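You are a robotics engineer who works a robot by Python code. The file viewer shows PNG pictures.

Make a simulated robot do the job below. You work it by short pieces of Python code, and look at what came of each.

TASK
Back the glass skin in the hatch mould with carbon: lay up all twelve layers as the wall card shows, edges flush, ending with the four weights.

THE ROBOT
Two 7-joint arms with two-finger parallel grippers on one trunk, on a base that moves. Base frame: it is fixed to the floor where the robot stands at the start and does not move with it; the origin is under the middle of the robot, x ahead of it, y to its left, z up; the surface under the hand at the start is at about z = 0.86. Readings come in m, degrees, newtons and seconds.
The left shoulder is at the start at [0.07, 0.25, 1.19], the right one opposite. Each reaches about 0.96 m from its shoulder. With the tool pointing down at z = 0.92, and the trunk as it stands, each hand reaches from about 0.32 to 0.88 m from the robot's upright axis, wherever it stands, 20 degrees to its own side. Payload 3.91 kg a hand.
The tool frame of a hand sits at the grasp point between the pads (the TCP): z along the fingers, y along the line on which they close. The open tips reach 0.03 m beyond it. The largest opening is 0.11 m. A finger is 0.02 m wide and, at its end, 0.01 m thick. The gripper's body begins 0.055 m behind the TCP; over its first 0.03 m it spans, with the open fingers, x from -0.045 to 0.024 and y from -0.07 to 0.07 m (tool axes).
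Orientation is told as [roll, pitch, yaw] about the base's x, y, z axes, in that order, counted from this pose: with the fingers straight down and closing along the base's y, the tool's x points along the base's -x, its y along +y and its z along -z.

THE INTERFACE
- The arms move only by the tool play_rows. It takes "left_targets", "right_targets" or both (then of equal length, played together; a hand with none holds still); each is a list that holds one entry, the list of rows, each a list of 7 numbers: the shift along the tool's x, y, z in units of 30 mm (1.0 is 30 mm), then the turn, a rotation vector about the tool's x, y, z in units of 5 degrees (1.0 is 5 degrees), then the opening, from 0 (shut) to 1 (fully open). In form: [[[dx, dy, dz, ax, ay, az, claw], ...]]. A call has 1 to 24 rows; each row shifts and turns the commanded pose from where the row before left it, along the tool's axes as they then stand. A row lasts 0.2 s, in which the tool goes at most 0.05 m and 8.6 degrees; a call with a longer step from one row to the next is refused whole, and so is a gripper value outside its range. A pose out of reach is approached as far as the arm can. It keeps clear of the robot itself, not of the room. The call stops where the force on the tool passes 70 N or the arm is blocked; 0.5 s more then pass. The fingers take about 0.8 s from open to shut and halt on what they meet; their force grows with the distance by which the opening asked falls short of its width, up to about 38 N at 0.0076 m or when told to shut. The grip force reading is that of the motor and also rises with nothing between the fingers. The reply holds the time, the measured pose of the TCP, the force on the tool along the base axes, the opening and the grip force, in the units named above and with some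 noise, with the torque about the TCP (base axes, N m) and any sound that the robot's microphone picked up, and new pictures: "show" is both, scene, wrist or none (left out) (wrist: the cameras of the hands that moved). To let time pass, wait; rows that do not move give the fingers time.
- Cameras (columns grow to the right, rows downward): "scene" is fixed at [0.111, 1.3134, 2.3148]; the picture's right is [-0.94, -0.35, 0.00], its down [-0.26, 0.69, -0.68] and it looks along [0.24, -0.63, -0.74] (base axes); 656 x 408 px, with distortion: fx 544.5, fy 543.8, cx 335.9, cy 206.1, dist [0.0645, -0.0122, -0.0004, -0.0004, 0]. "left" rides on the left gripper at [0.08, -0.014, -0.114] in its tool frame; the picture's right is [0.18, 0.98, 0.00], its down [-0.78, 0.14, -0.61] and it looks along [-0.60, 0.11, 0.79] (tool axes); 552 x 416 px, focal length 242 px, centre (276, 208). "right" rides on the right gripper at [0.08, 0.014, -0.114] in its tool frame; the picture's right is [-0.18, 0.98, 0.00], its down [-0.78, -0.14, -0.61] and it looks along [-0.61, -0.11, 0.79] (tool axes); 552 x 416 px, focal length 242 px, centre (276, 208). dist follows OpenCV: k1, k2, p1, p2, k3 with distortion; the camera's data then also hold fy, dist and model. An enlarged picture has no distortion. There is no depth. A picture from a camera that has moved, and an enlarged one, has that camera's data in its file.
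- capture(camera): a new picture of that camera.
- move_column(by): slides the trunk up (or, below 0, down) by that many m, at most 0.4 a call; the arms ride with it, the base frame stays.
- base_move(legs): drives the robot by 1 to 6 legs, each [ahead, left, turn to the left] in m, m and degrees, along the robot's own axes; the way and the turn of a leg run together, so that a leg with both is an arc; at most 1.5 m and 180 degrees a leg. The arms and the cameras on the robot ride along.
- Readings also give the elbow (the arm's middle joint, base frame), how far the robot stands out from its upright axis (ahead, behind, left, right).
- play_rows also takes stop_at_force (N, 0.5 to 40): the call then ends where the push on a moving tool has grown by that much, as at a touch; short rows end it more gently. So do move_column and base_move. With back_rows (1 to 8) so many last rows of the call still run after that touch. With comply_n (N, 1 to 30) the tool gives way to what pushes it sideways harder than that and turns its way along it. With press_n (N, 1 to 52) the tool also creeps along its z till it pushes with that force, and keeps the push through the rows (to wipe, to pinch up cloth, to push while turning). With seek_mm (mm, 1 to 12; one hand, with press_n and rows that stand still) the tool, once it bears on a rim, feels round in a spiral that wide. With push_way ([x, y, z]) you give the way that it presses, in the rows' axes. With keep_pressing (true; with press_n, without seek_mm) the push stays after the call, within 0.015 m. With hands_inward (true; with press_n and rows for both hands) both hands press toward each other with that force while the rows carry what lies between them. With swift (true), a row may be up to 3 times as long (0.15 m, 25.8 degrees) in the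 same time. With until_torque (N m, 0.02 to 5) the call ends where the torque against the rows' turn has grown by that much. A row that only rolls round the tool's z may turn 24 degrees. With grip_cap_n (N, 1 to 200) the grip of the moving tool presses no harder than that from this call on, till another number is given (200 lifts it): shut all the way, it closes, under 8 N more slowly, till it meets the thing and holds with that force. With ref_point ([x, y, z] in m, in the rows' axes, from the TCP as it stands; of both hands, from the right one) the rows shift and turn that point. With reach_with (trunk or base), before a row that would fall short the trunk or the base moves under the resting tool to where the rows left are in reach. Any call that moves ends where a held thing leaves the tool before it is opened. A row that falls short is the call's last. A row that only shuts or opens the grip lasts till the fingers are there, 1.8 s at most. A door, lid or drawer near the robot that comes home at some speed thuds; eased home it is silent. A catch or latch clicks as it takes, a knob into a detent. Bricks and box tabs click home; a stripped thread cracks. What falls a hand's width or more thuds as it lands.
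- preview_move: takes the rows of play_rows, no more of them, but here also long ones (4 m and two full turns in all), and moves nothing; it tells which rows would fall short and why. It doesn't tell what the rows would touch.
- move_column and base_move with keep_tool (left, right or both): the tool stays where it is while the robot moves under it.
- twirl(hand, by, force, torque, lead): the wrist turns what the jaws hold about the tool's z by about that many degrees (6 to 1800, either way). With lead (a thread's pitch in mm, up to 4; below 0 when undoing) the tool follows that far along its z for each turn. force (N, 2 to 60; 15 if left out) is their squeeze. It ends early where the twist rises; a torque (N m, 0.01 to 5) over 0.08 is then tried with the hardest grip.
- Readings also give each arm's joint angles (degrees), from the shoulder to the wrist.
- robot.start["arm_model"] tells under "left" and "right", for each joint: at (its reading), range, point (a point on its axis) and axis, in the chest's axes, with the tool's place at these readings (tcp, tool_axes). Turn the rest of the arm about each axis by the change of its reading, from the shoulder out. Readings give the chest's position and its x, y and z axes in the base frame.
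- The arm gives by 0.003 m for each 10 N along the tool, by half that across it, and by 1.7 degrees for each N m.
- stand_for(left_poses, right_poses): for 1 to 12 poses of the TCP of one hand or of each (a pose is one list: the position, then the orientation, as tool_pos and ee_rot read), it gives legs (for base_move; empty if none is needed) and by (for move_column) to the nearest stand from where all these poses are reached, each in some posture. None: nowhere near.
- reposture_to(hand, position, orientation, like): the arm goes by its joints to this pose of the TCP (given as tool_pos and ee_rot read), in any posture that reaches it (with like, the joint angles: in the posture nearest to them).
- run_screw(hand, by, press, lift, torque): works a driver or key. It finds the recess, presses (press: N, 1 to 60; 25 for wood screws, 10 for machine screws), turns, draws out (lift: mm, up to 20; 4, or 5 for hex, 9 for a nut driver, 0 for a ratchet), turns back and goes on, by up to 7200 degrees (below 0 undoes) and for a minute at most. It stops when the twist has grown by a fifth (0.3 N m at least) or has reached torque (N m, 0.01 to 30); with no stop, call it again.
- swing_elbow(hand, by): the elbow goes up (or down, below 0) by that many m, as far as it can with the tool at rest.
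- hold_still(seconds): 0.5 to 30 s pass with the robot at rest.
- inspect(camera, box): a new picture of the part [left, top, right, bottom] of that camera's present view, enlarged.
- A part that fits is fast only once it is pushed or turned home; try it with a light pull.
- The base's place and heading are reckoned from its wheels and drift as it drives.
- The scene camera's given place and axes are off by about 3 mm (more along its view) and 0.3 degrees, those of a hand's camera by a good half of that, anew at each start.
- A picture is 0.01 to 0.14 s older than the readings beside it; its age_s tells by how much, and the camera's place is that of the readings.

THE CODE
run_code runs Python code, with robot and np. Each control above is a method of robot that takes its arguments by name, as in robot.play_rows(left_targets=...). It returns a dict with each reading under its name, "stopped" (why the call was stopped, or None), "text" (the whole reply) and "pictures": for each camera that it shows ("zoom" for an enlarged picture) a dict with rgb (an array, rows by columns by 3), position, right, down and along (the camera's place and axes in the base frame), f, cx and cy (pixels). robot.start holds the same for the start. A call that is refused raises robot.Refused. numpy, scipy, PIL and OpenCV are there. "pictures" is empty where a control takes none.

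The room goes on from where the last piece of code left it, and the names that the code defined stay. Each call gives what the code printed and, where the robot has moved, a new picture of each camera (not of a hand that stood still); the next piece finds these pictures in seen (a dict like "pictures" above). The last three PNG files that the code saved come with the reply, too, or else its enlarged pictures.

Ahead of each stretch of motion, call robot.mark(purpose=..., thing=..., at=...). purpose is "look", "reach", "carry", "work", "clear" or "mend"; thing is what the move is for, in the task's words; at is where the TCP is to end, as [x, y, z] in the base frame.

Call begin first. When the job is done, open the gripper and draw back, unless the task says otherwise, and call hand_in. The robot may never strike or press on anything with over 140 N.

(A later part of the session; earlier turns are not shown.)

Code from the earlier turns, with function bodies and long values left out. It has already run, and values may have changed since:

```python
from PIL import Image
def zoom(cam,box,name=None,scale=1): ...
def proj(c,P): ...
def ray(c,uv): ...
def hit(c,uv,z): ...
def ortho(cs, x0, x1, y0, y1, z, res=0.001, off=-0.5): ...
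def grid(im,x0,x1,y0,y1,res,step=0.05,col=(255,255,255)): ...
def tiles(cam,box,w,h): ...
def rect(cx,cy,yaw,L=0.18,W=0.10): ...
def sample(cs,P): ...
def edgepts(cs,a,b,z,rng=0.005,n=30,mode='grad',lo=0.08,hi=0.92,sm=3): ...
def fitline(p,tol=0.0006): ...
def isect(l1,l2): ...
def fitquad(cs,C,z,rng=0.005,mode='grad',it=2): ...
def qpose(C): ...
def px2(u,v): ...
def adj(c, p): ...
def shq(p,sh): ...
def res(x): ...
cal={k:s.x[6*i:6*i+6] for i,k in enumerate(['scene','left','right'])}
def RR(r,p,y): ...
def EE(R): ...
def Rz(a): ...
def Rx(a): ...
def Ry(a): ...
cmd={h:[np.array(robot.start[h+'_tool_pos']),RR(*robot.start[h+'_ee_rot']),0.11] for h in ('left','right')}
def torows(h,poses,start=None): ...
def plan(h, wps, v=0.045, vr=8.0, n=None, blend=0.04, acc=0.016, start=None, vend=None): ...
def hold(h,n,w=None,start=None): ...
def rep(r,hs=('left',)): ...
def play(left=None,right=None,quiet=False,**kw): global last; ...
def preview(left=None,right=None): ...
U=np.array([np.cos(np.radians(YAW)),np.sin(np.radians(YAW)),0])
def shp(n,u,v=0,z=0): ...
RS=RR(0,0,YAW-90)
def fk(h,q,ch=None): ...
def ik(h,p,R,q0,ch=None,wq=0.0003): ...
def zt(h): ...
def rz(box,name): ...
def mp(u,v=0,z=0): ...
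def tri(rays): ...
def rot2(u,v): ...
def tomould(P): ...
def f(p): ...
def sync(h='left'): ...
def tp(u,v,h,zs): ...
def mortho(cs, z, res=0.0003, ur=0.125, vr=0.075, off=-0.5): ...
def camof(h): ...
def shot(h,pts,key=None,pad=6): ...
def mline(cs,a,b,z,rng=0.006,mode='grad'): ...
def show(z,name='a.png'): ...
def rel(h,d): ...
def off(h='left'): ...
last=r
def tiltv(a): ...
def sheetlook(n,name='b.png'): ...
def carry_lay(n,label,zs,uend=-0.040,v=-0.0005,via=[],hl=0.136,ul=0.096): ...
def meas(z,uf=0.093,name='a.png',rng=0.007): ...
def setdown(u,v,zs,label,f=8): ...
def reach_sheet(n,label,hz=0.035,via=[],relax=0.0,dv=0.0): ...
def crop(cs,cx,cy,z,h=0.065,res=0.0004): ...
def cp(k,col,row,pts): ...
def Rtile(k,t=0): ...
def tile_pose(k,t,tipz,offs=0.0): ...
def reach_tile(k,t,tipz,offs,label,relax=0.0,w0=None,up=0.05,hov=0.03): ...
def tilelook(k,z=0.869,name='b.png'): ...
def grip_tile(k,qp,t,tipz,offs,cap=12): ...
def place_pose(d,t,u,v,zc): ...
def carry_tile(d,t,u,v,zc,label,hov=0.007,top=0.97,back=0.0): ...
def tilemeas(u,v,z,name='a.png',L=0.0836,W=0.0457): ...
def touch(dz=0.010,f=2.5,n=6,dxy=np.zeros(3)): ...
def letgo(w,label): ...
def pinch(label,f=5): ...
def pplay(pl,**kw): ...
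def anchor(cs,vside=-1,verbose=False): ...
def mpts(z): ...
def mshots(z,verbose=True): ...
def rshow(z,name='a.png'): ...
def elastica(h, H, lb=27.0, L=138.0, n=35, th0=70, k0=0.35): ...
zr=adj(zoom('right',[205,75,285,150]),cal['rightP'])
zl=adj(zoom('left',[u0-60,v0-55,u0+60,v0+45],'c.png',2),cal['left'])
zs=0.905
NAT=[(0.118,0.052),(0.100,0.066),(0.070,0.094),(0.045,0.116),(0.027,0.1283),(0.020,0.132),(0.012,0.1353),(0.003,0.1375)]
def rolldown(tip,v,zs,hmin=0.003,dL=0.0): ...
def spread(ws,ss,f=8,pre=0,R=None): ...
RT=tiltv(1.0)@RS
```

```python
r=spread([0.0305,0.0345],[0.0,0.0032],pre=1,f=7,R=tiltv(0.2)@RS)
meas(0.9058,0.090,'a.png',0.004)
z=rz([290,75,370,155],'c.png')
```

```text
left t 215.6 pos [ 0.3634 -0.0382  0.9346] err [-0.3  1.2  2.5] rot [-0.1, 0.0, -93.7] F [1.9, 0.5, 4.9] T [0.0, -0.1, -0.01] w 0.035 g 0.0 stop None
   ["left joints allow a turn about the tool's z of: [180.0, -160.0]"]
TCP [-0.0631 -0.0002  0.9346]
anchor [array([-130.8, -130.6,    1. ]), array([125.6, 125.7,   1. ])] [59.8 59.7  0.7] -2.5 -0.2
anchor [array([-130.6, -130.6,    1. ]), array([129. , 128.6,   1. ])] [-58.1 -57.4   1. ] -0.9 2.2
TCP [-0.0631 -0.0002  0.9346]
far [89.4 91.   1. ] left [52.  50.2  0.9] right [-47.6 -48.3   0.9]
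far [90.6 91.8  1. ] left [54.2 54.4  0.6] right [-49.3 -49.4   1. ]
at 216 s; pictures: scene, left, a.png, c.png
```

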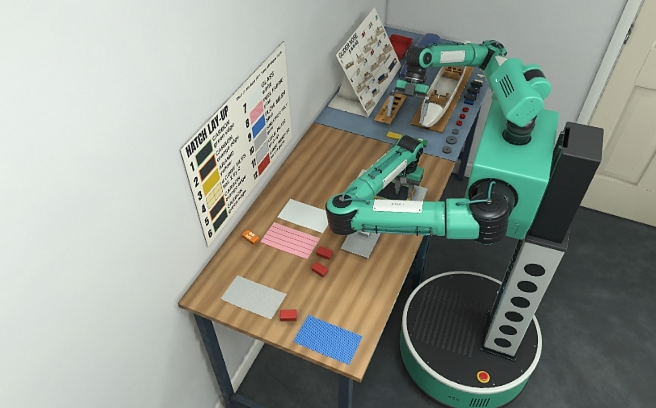

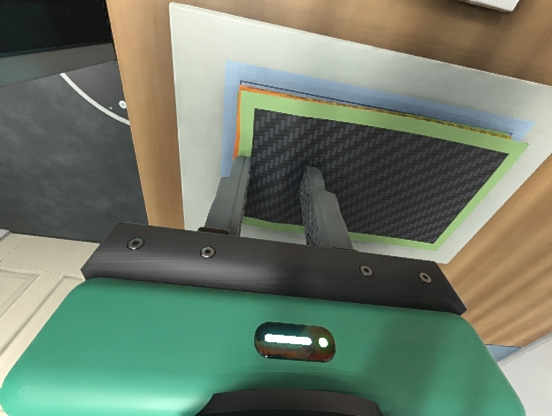

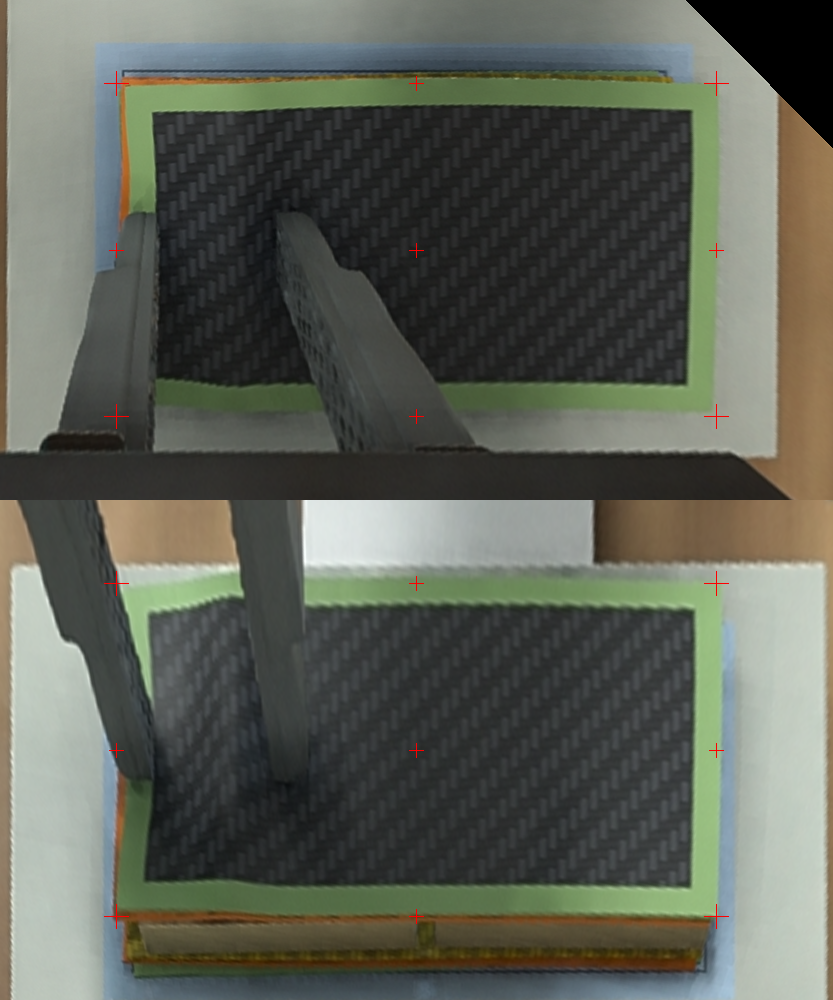

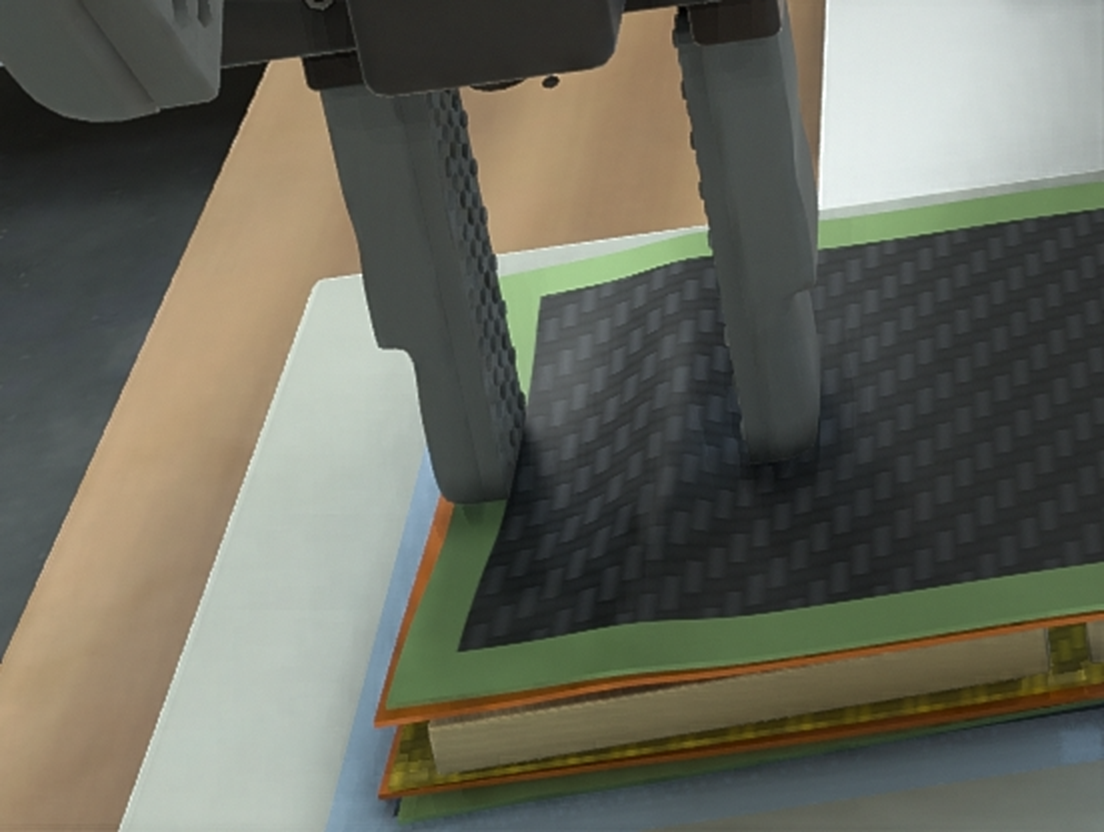

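```python
pin=reach_sheet('glass','glass, white (layer 7)',hz=0.04,relax=0.0012)
sheetlook('glass')
r_=rshow(0.9058)
z=rz([200,60,380,195],'c.png')
```

```text
left t 219.9 pos [0.611  0.144  0.8955] err [-0.6 -1.  -0.5] rot [0.1, -0.2, -93.8] F [0.5, 0.5, 0.4] T [-0.04, -0.02, -0.03] w 0.0305 g 0.0 stop None
   ["left joints allow a turn about the tool's z of: [130.0, -210.0]"]
from TCP: near (np.float64(-27.8), np.float64(1.05), np.float64(1.0)) far (np.float64(151.4), np.float64(1.06), np.float64(1.0)) left (np.float64(50.9), np.float64(0.37), np.float64(0.8)) right (np.float64(-47.3), np.float64(-0.51), np.float64(0.93))
anchor [array([-130.4, -130.5,    1. ]), array([129. , 128.5,   1. ])] [-57.6 -57.5   1. ] -0.8 2.5
at 220 s; pictures: scene, left, b.png, a.png, c.png
```

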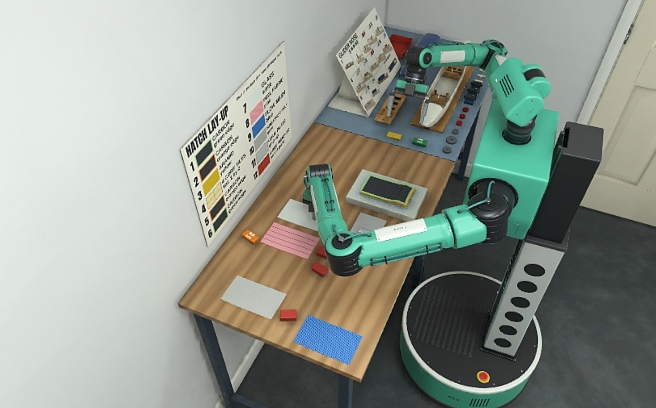

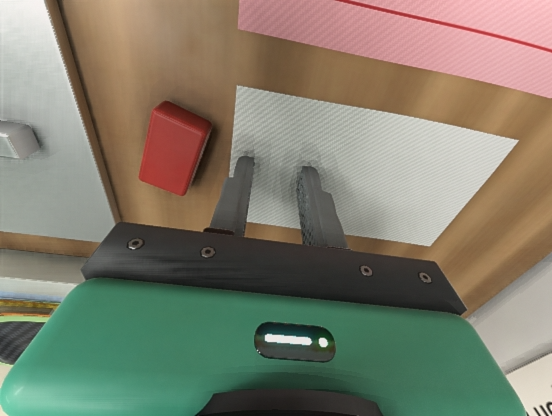

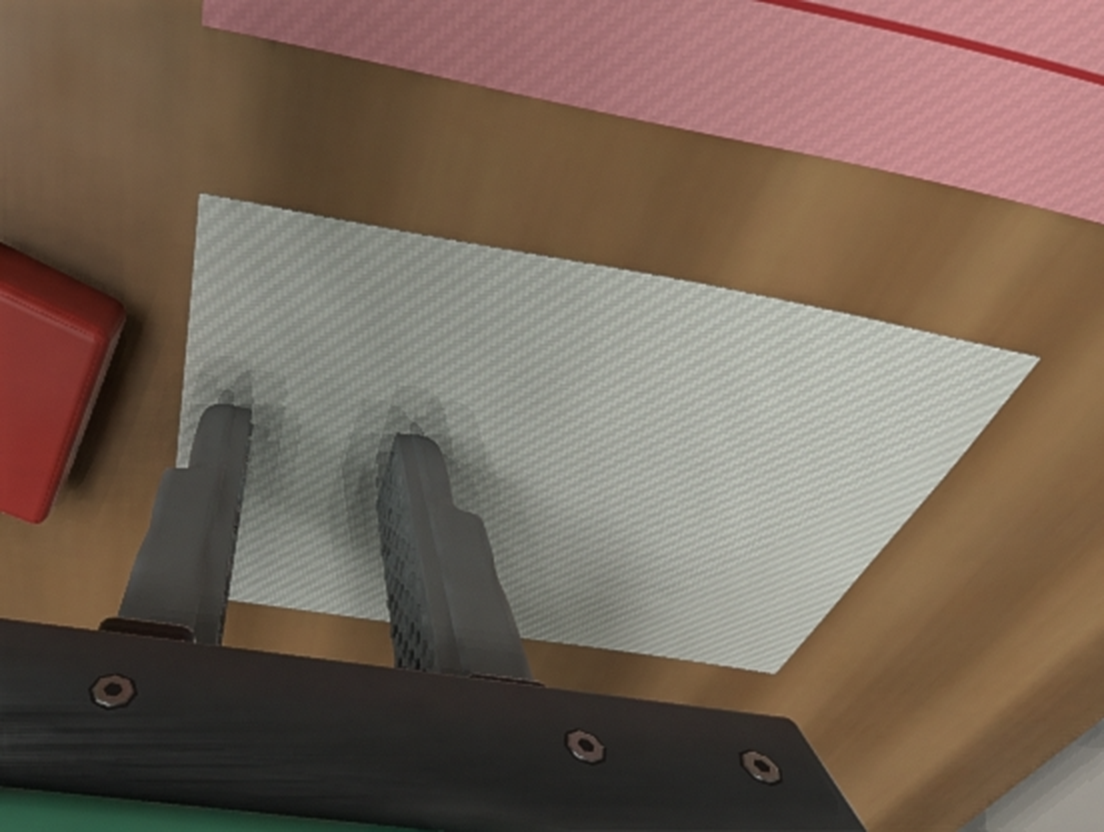

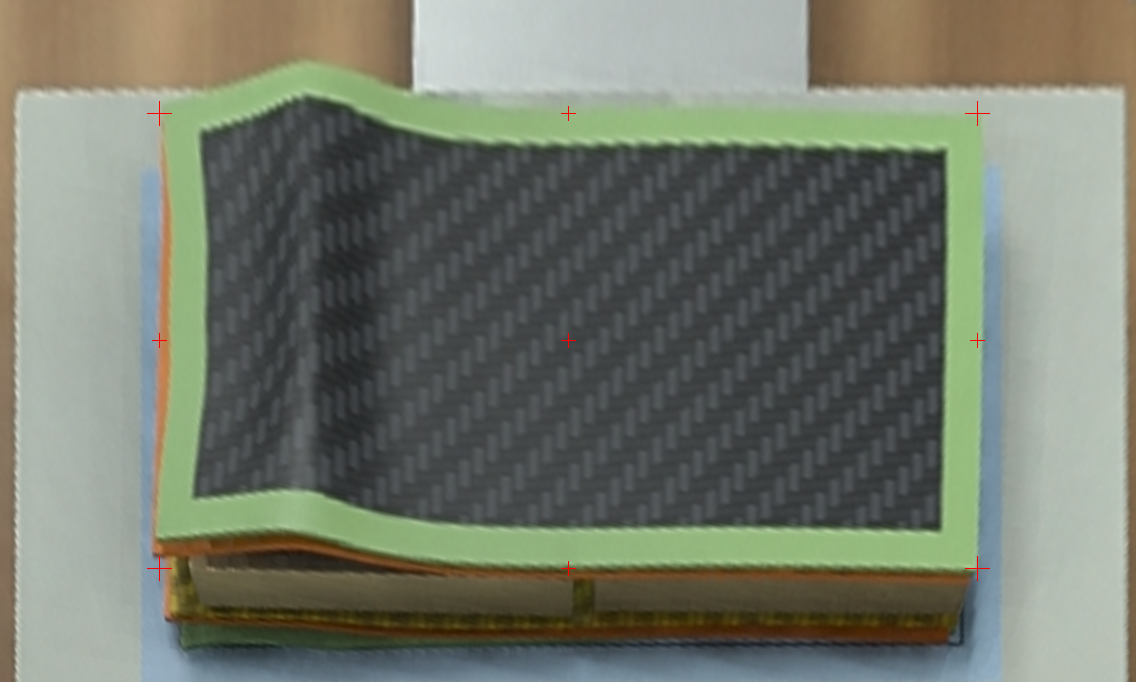

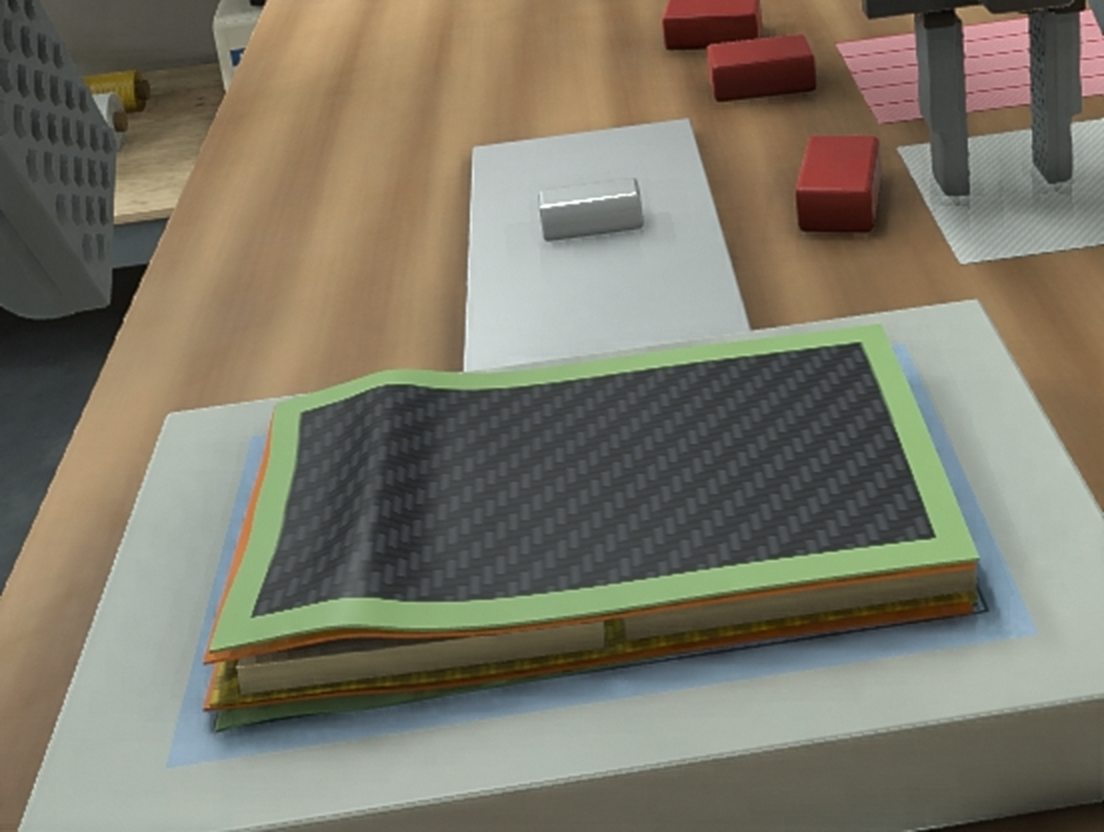

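```python
def carry_land(n,label,zs,v=-0.0008,uh=(0.047,0.1265),via=[]):
    robot.mark(purpose='carry',thing=label,at=tp(-0.049,v,0.001,zs).tolist())
    ztop=zs+0.03+0.152
    a=plan('left',[(shp(n,-0.005,0,ztop+0.003),RS,0)]+via+[(tp(0.094,v,0.146,zs),RS,0)],v=0.038,acc=0.010,blend=0.05,vend=0.006)
    r=play(left=a)
    if r['stopped'] or r['left_width']<0.001: return r
    o=off()*0.8
    wp=[(0.091,v,0.1305),(0.070,v,0.1295),(uh[0],v,uh[1])]
    b=plan('left',[(tp(*x,zs)+o,RS,0) for x in wp],v=0.011,acc=0.006,blend=0.005,vend=0.004)
    r=play(left=b);print('TCP',tomould(np.array(last['left_tool_pos'])))
    return r
def tiplook(z):
    global zr,zl
    l,r_=mshots(z)
    zr=adj(zoom('right',[205,75,285,150]),cal['rightP']);zr['position']=r_[0]['position']
    Image.fromarray(zr['rgb']).rotate(180).resize((1104,832),Image.LANCZOS).save('b.png')
    c0=camof('left');uv,_=proj(c0,np.array([mp(0.088,0,z)]));u0,v0=uv[0].astype(int)
    zl=adj(zoom('left',[u0-60,v0-55,u0+60,v0+45],'c.png',2),cal['left']);zl['position']=l[0]['position']
    rz([200,60,380,195],'a.png')
r=pinch('glass, white (layer 7)')
if r['left_width']>0.0012 and r['left_grasp_force']>20:
    r=carry_land('glass','glass, white (layer 7)',0.9062)
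    tiplook(0.906)
```

```text
left t 222.9 pos [0.6109 0.1451 0.8914] err [-0.8  0.2 -4.6] rot [0.0, 0.1, -93.8] F [0.3, 1.6, 5.9] T [0.05, 0.0, 0.0] w 0.0022 g 24.8 stop None
   ["left joints allow a turn about the tool's z of: [130.0, -210.0]"]
left t 224.5 pos [0.6126 0.1465 0.9042] err [ 0.9  1.6 -0.4] rot [-0.1, 0.1, -93.8] F [-0.1, 0.3, -0.8] T [-0.03, -0.01, -0.01] w 0.0022 g 24.5 stop None
   ["left joints allow a turn about the tool's z of: [130.0, -210.0]"]
left t 228.2 pos [ 0.5193 -0.0477  1.0817] err [-0.9  0.5 -0.5] rot [-0.1, 0.1, -93.8] F [0.1, 0.7, 0.4] T [-0.01, 0.0, -0.02] w 0.0022 g 24.4 stop None
   ["left joints allow a turn about the tool's z of: [160.0, -180.0]"]
left t 230.5 pos [ 0.4727 -0.0453  1.0633] err [-1.3  0.5  0.2] rot [-0.1, 0.1, -93.8] F [-0.3, 0.1, -0.5] T [-0.01, 0.01, -0.02] w 0.0022 g 24.8 stop None
   ["left joints allow a turn about the tool's z of: [170.0, -170.0]"]
TCP [ 0.0464 -0.0007  1.0633]
anchor [array([-131.2, -131.4,    1. ]), array([127.6, 127.6,   1. ])] [60.2 60.4  1. ] -1.9 0.3
anchor [array([-130.5, -130.5,    1. ]), array([129.4, 129.2,   1. ])] [-57.5 -57.3   1. ] -0.6 2.6
at 231 s; pictures: scene, left, b.png, c.png, a.png
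```

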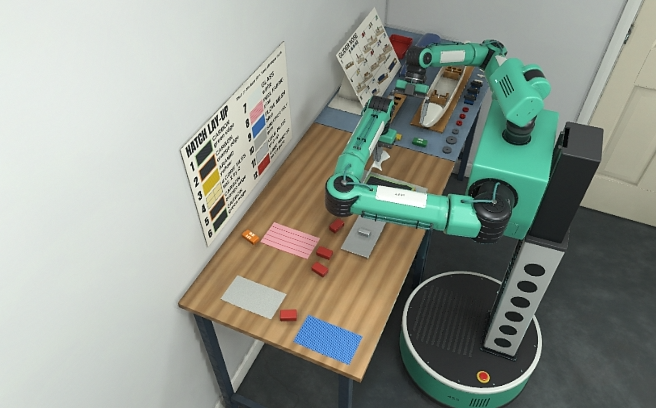

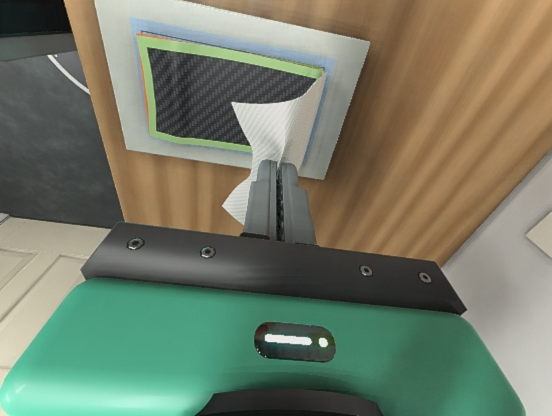

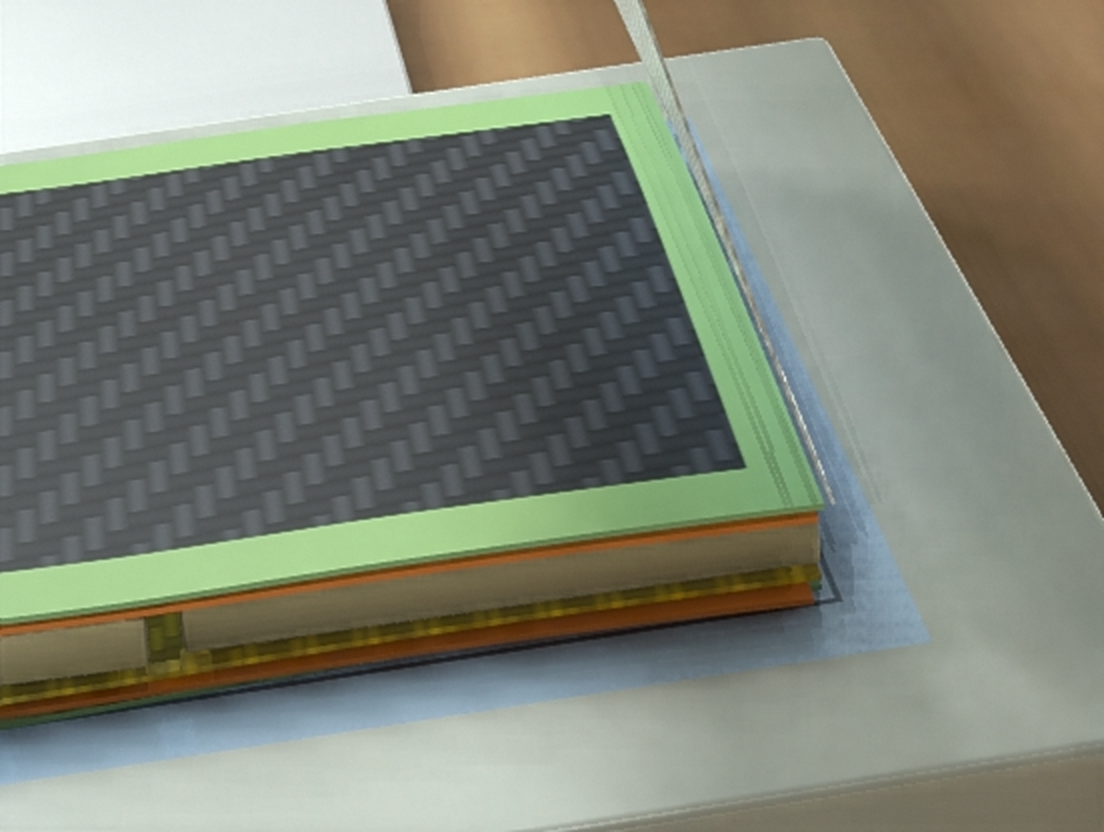

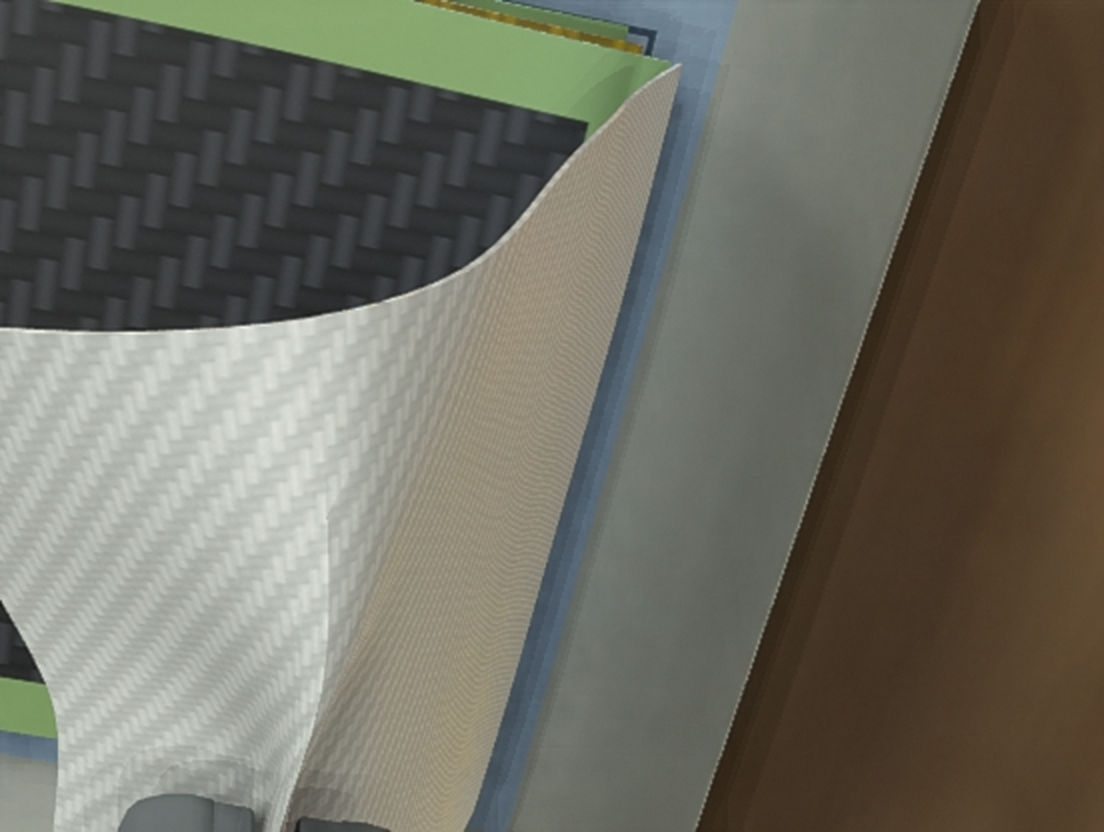

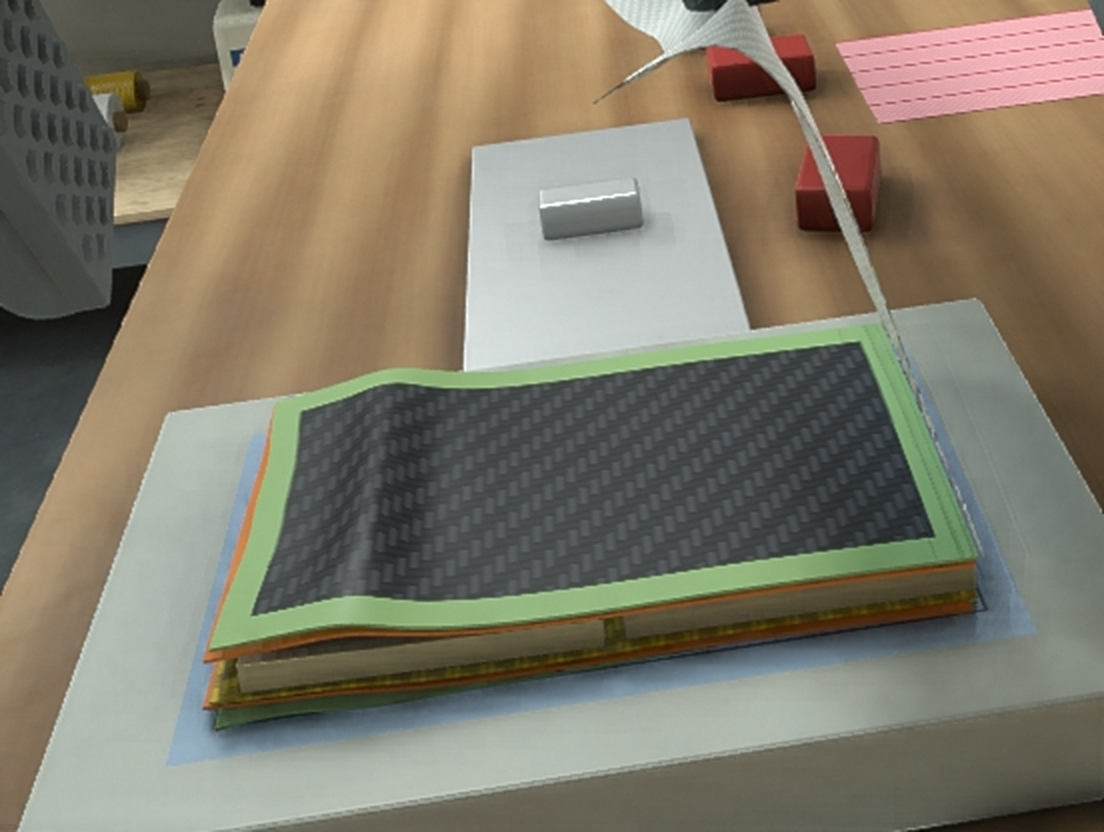

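```python
zs=0.9062
o=off()
pl=plan('left',[(tp(0.0405,-0.0008,0.1262,zs)+o,RS,0)],n=2,acc=0.004)
r=play(left=pl);print('TCP',tomould(np.array(last['left_tool_pos'])))
tiplook(0.906)
```

```text
left t 231.4 pos [ 0.4683 -0.0434  1.0636] err [0.2 2.1 1.4] rot [-0.1, 0.1, -93.8] F [-0.1, 0.6, -0.2] T [0.0, -0.03, 0.02] w 0.0022 g 24.4 stop None
   ["left joints allow a turn about the tool's z of: [170.0, -170.0]"]
TCP [0.0419 0.0009 1.0636]
anchor [array([-130.4, -130.4,    1. ]), array([129.4, 129.2,   1. ])] [60.1 60.3  1. ] -0.5 0.2
anchor [array([-130.5, -130.5,    1. ]), array([129.4, 129.2,   1. ])] [-57.7 -57.4   1. ] -0.6 2.5
at 231 s; pictures: scene, left, b.png, c.png, a.png
```

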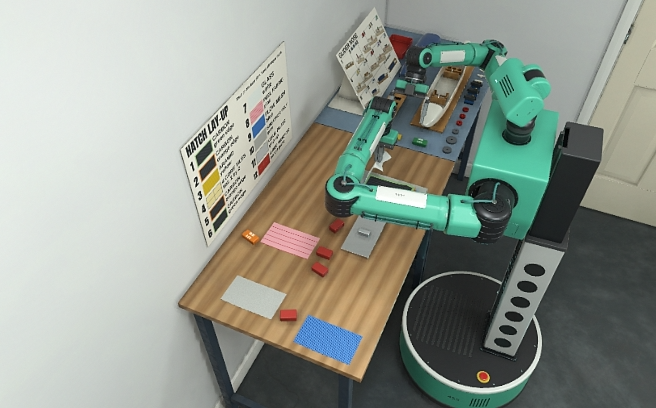

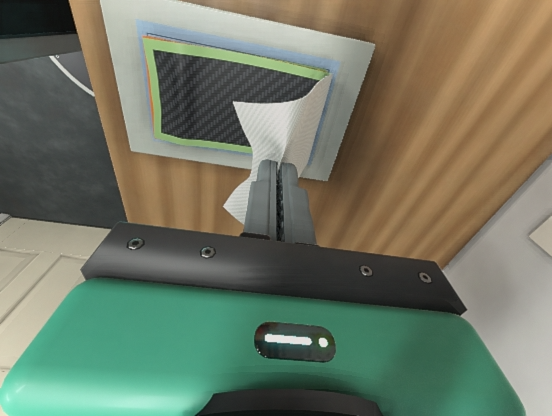

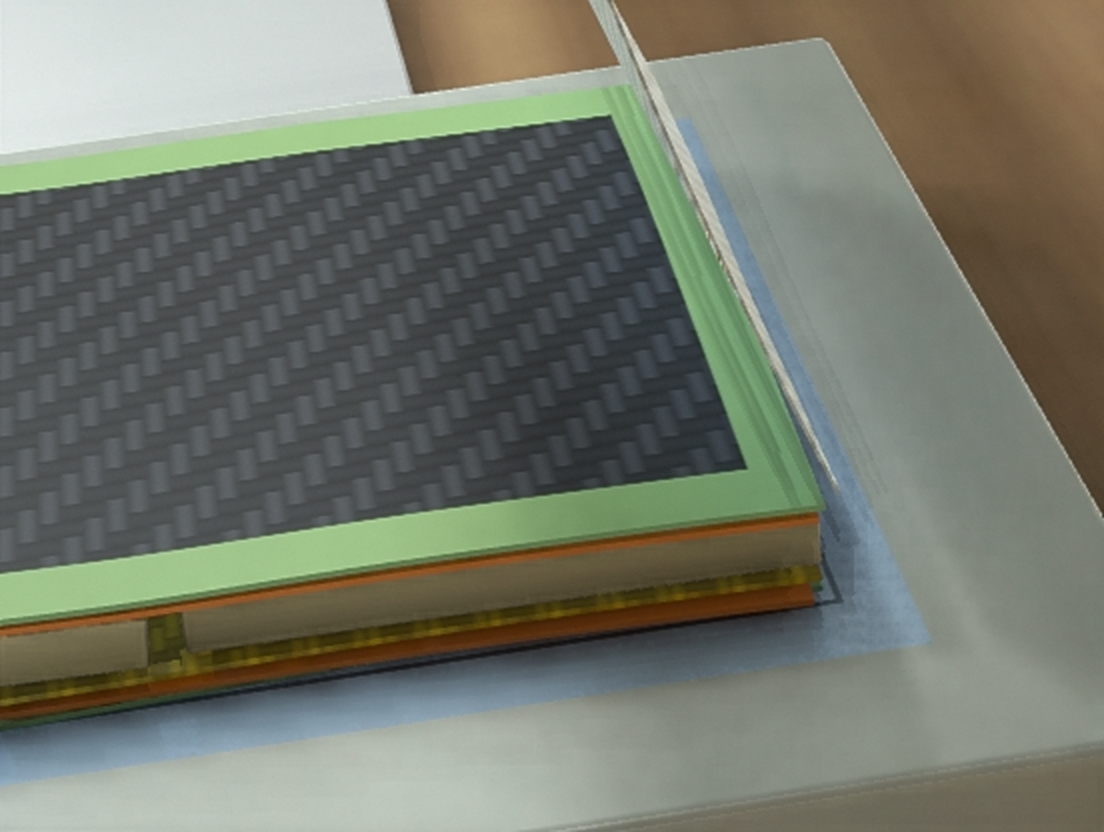

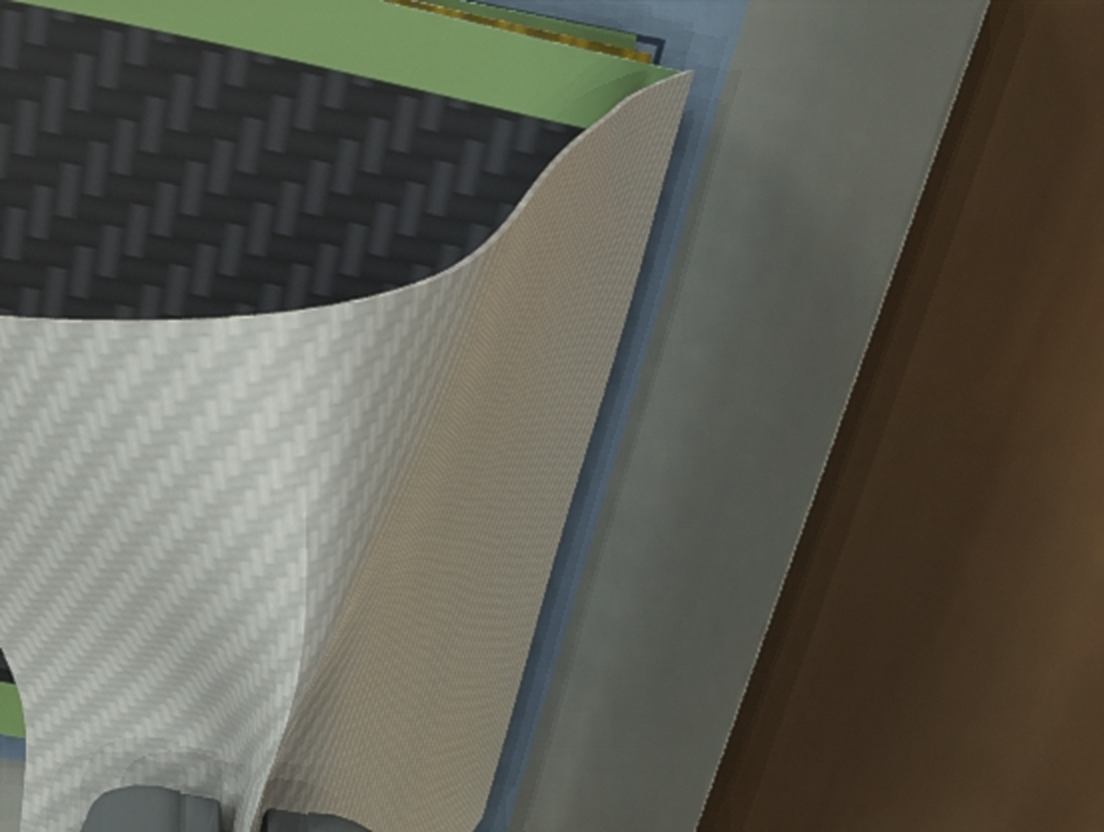

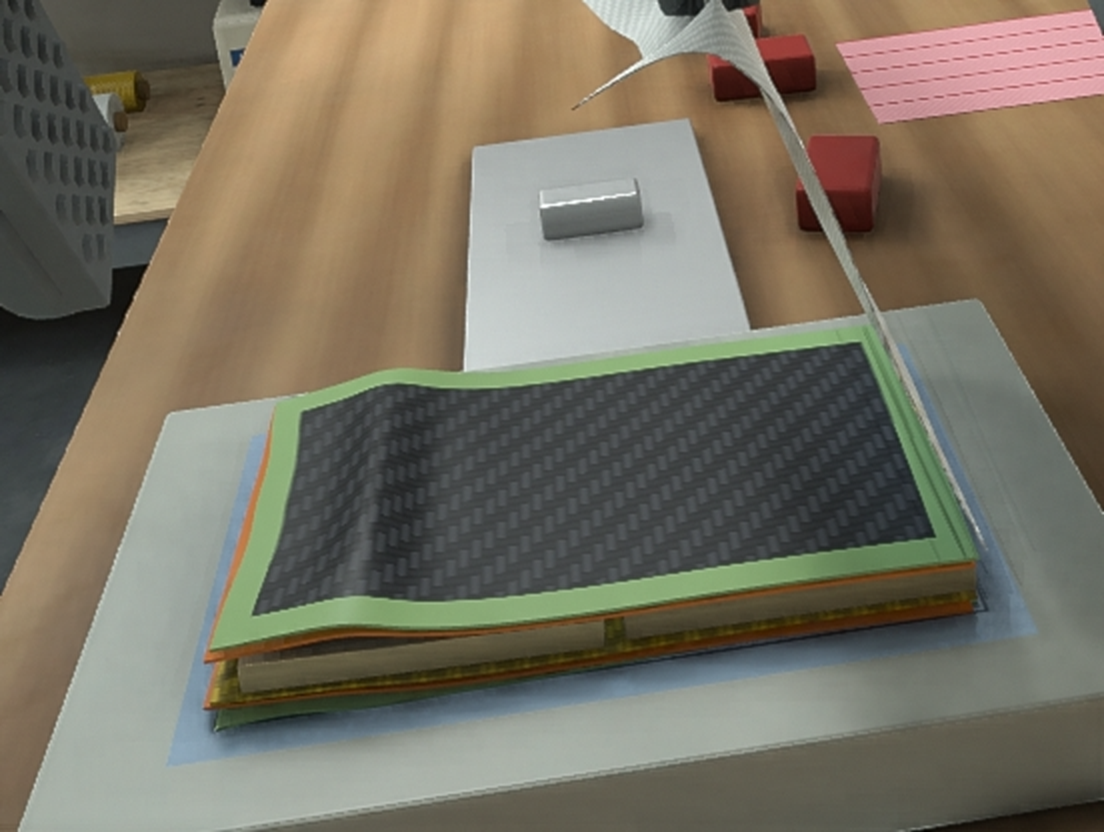

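```python
HOOK=[(0.118,0.060),(0.100,0.076),(0.070,0.098),(0.045,0.117),(0.027,0.129),(0.020,0.1323),(0.012,0.1355),(0.003,0.1377)]
def rolldown(tip,v,zs,dL=0.0,tab=HOOK):
    o=off()*0.7
    wp=[(tip-D-dL,v,h) for h,D in tab]
    pl=plan('left',[(tp(*x,zs)+o,RS,0) for x in wp],v=0.018,acc=0.008,blend=0.008,vend=0.004)
    return play(left=pl)
r=rolldown(0.0922,-0.0008,0.9065,dL=0.002)
meas(0.9070,0.092,'a.png',0.004)
z=rz([290,75,370,155],'c.png')
z=rz([205,85,275,140],'b.png')
```

```text
left t 234.1 pos [ 0.3789 -0.0393  0.9387] err [0.1 2.  0.2] rot [-0.1, 0.1, -93.8] F [0.0, -0.9, 1.0] T [0.01, -0.02, 0.01] w 0.0022 g 24.4 stop None
   ["left joints allow a turn about the tool's z of: [180.0, -160.0]"]
anchor [array([-129.2, -129.2,    1. ]), array([128.2, 128.6,   1. ])] [60.3 60.4  1. ] -0.4 0.3
anchor [array([-130.5, -130.5,    1. ]), array([129.1, 128.6,   1. ])] [-58.2 -57.4   1. ] -0.8 2.2
TCP [-0.0476 -0.0003  0.9387]
far [89.  89.3  1. ] left [50.7 50.2  0.8] right [-49.3 -49.2   1. ]
far [89.7 89.8  1. ] left [53.1 54.2  0.7] right [-50.9 -50.3   1. ]
at 234 s; pictures: scene, left, a.png, c.png, b.png
```

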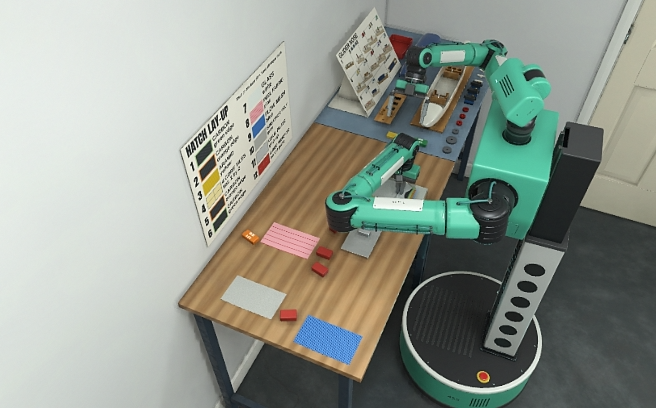

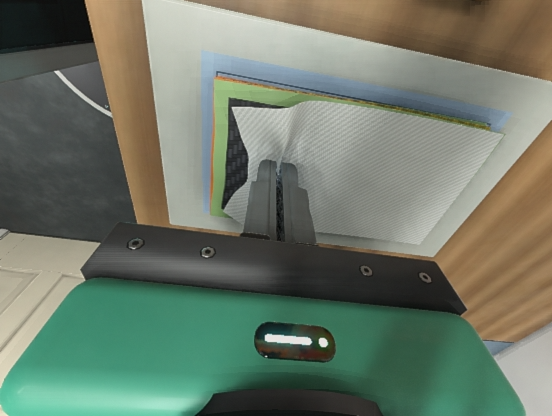

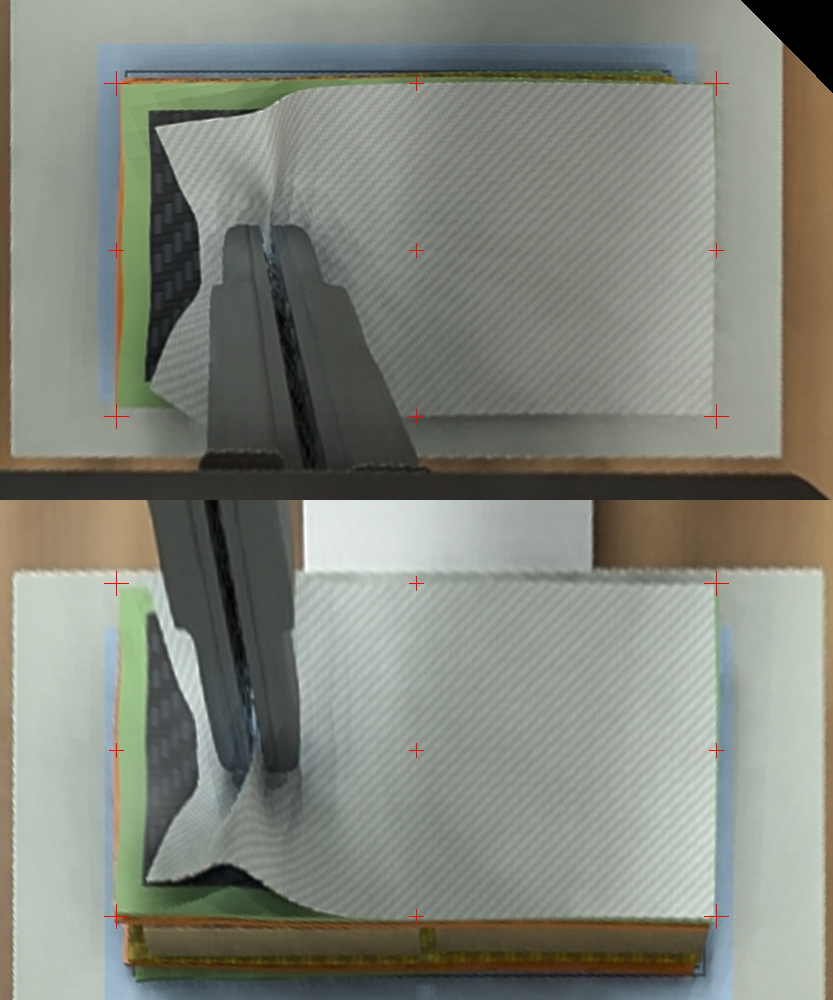

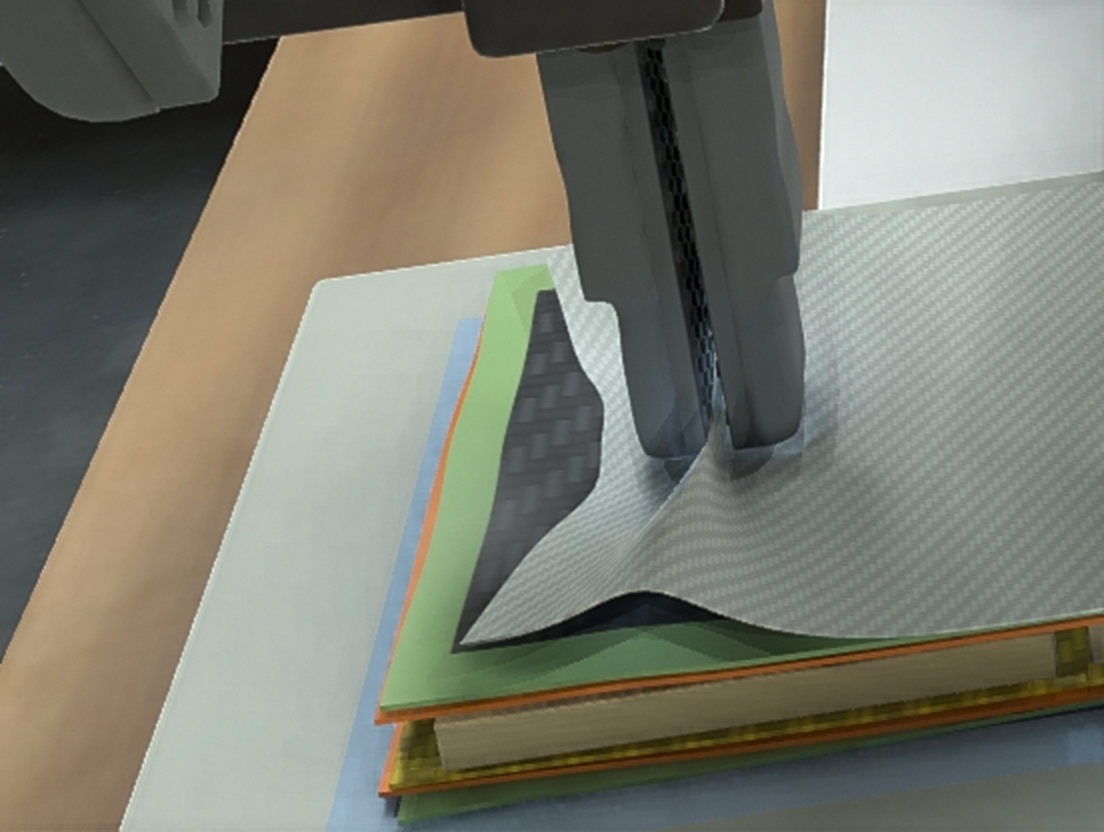

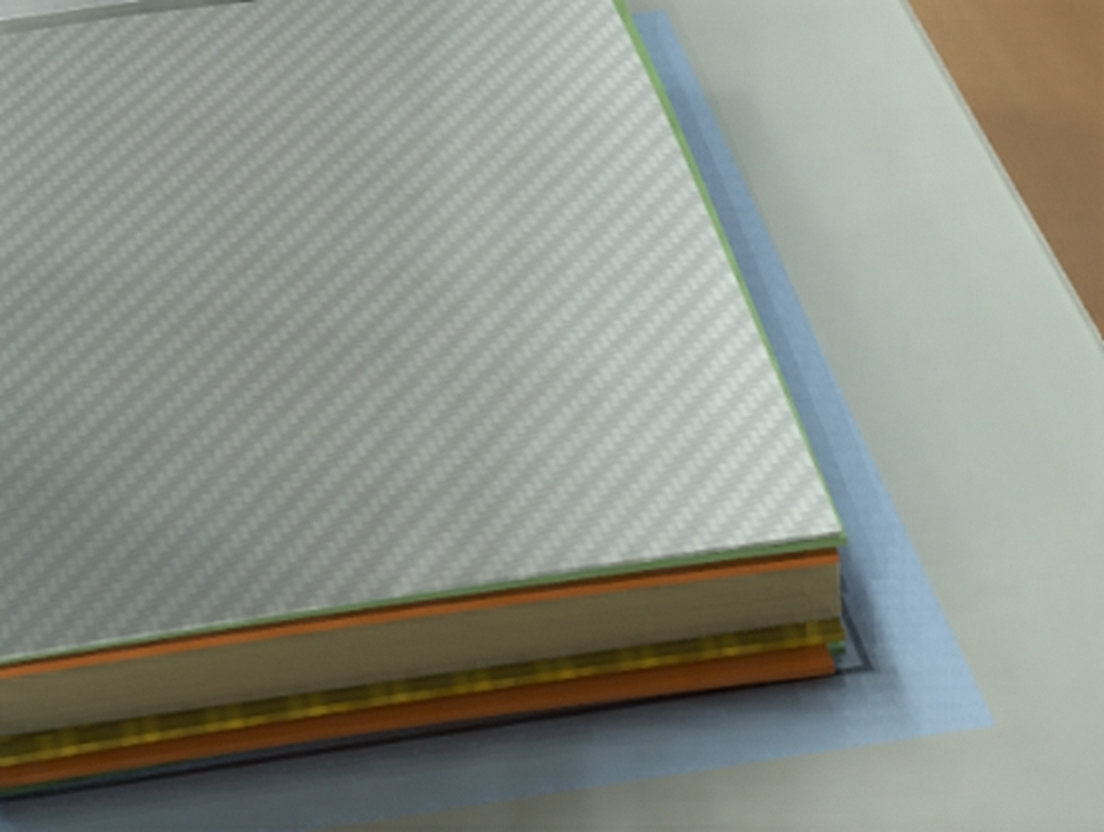

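```python
robot.mark(purpose='work',thing='glass, white (layer 7): spread the fold flat',at=tp(-0.062,0,0.001,zs).tolist())
RT=tiltv(0.6)@RS
r=spread([0.007,0.011,0.015,0.019],[0.0018,0.004,0.0061,0.0082],pre=4,f=6,R=RT)
meas(0.9070,0.090,'a.png',0.004)
z=rz([290,75,370,155],'c.png')
z=rz([205,85,275,140],'b.png')
```

```text
left t 236.1 pos [ 0.37   -0.0397  0.9357] err [-0.6  1.1 -2.8] rot [-0.6, -0.2, -93.9] F [1.6, -0.7, 3.5] T [-0.02, -0.12, 0.02] w 0.0188 g 0.0 stop None
   ["left joints allow a turn about the tool's z of: [180.0, -160.0]"]
TCP [-0.0564 -0.0013  0.9357]
anchor [array([-130.9, -131. ,    1. ]), array([127.6, 127.5,   1. ])] [59.6 59.9  0.8] -1.7 -0.2
anchor [array([-130.4, -130.4,    1. ]), array([129.1, 128.8,   1. ])] [-58.1 -57.5   1. ] -0.7 2.2
TCP [-0.0564 -0.0013  0.9357]
far [88.6 89.5  1. ] left [50.1 48.9  1. ] right [-50.3 -50.5   1. ]
far [88.7 89.6  1. ] left [53.1 54.3  0.5] right [-51.  -51.4   1. ]
at 236 s; pictures: scene, left, a.png, c.png, b.png
```

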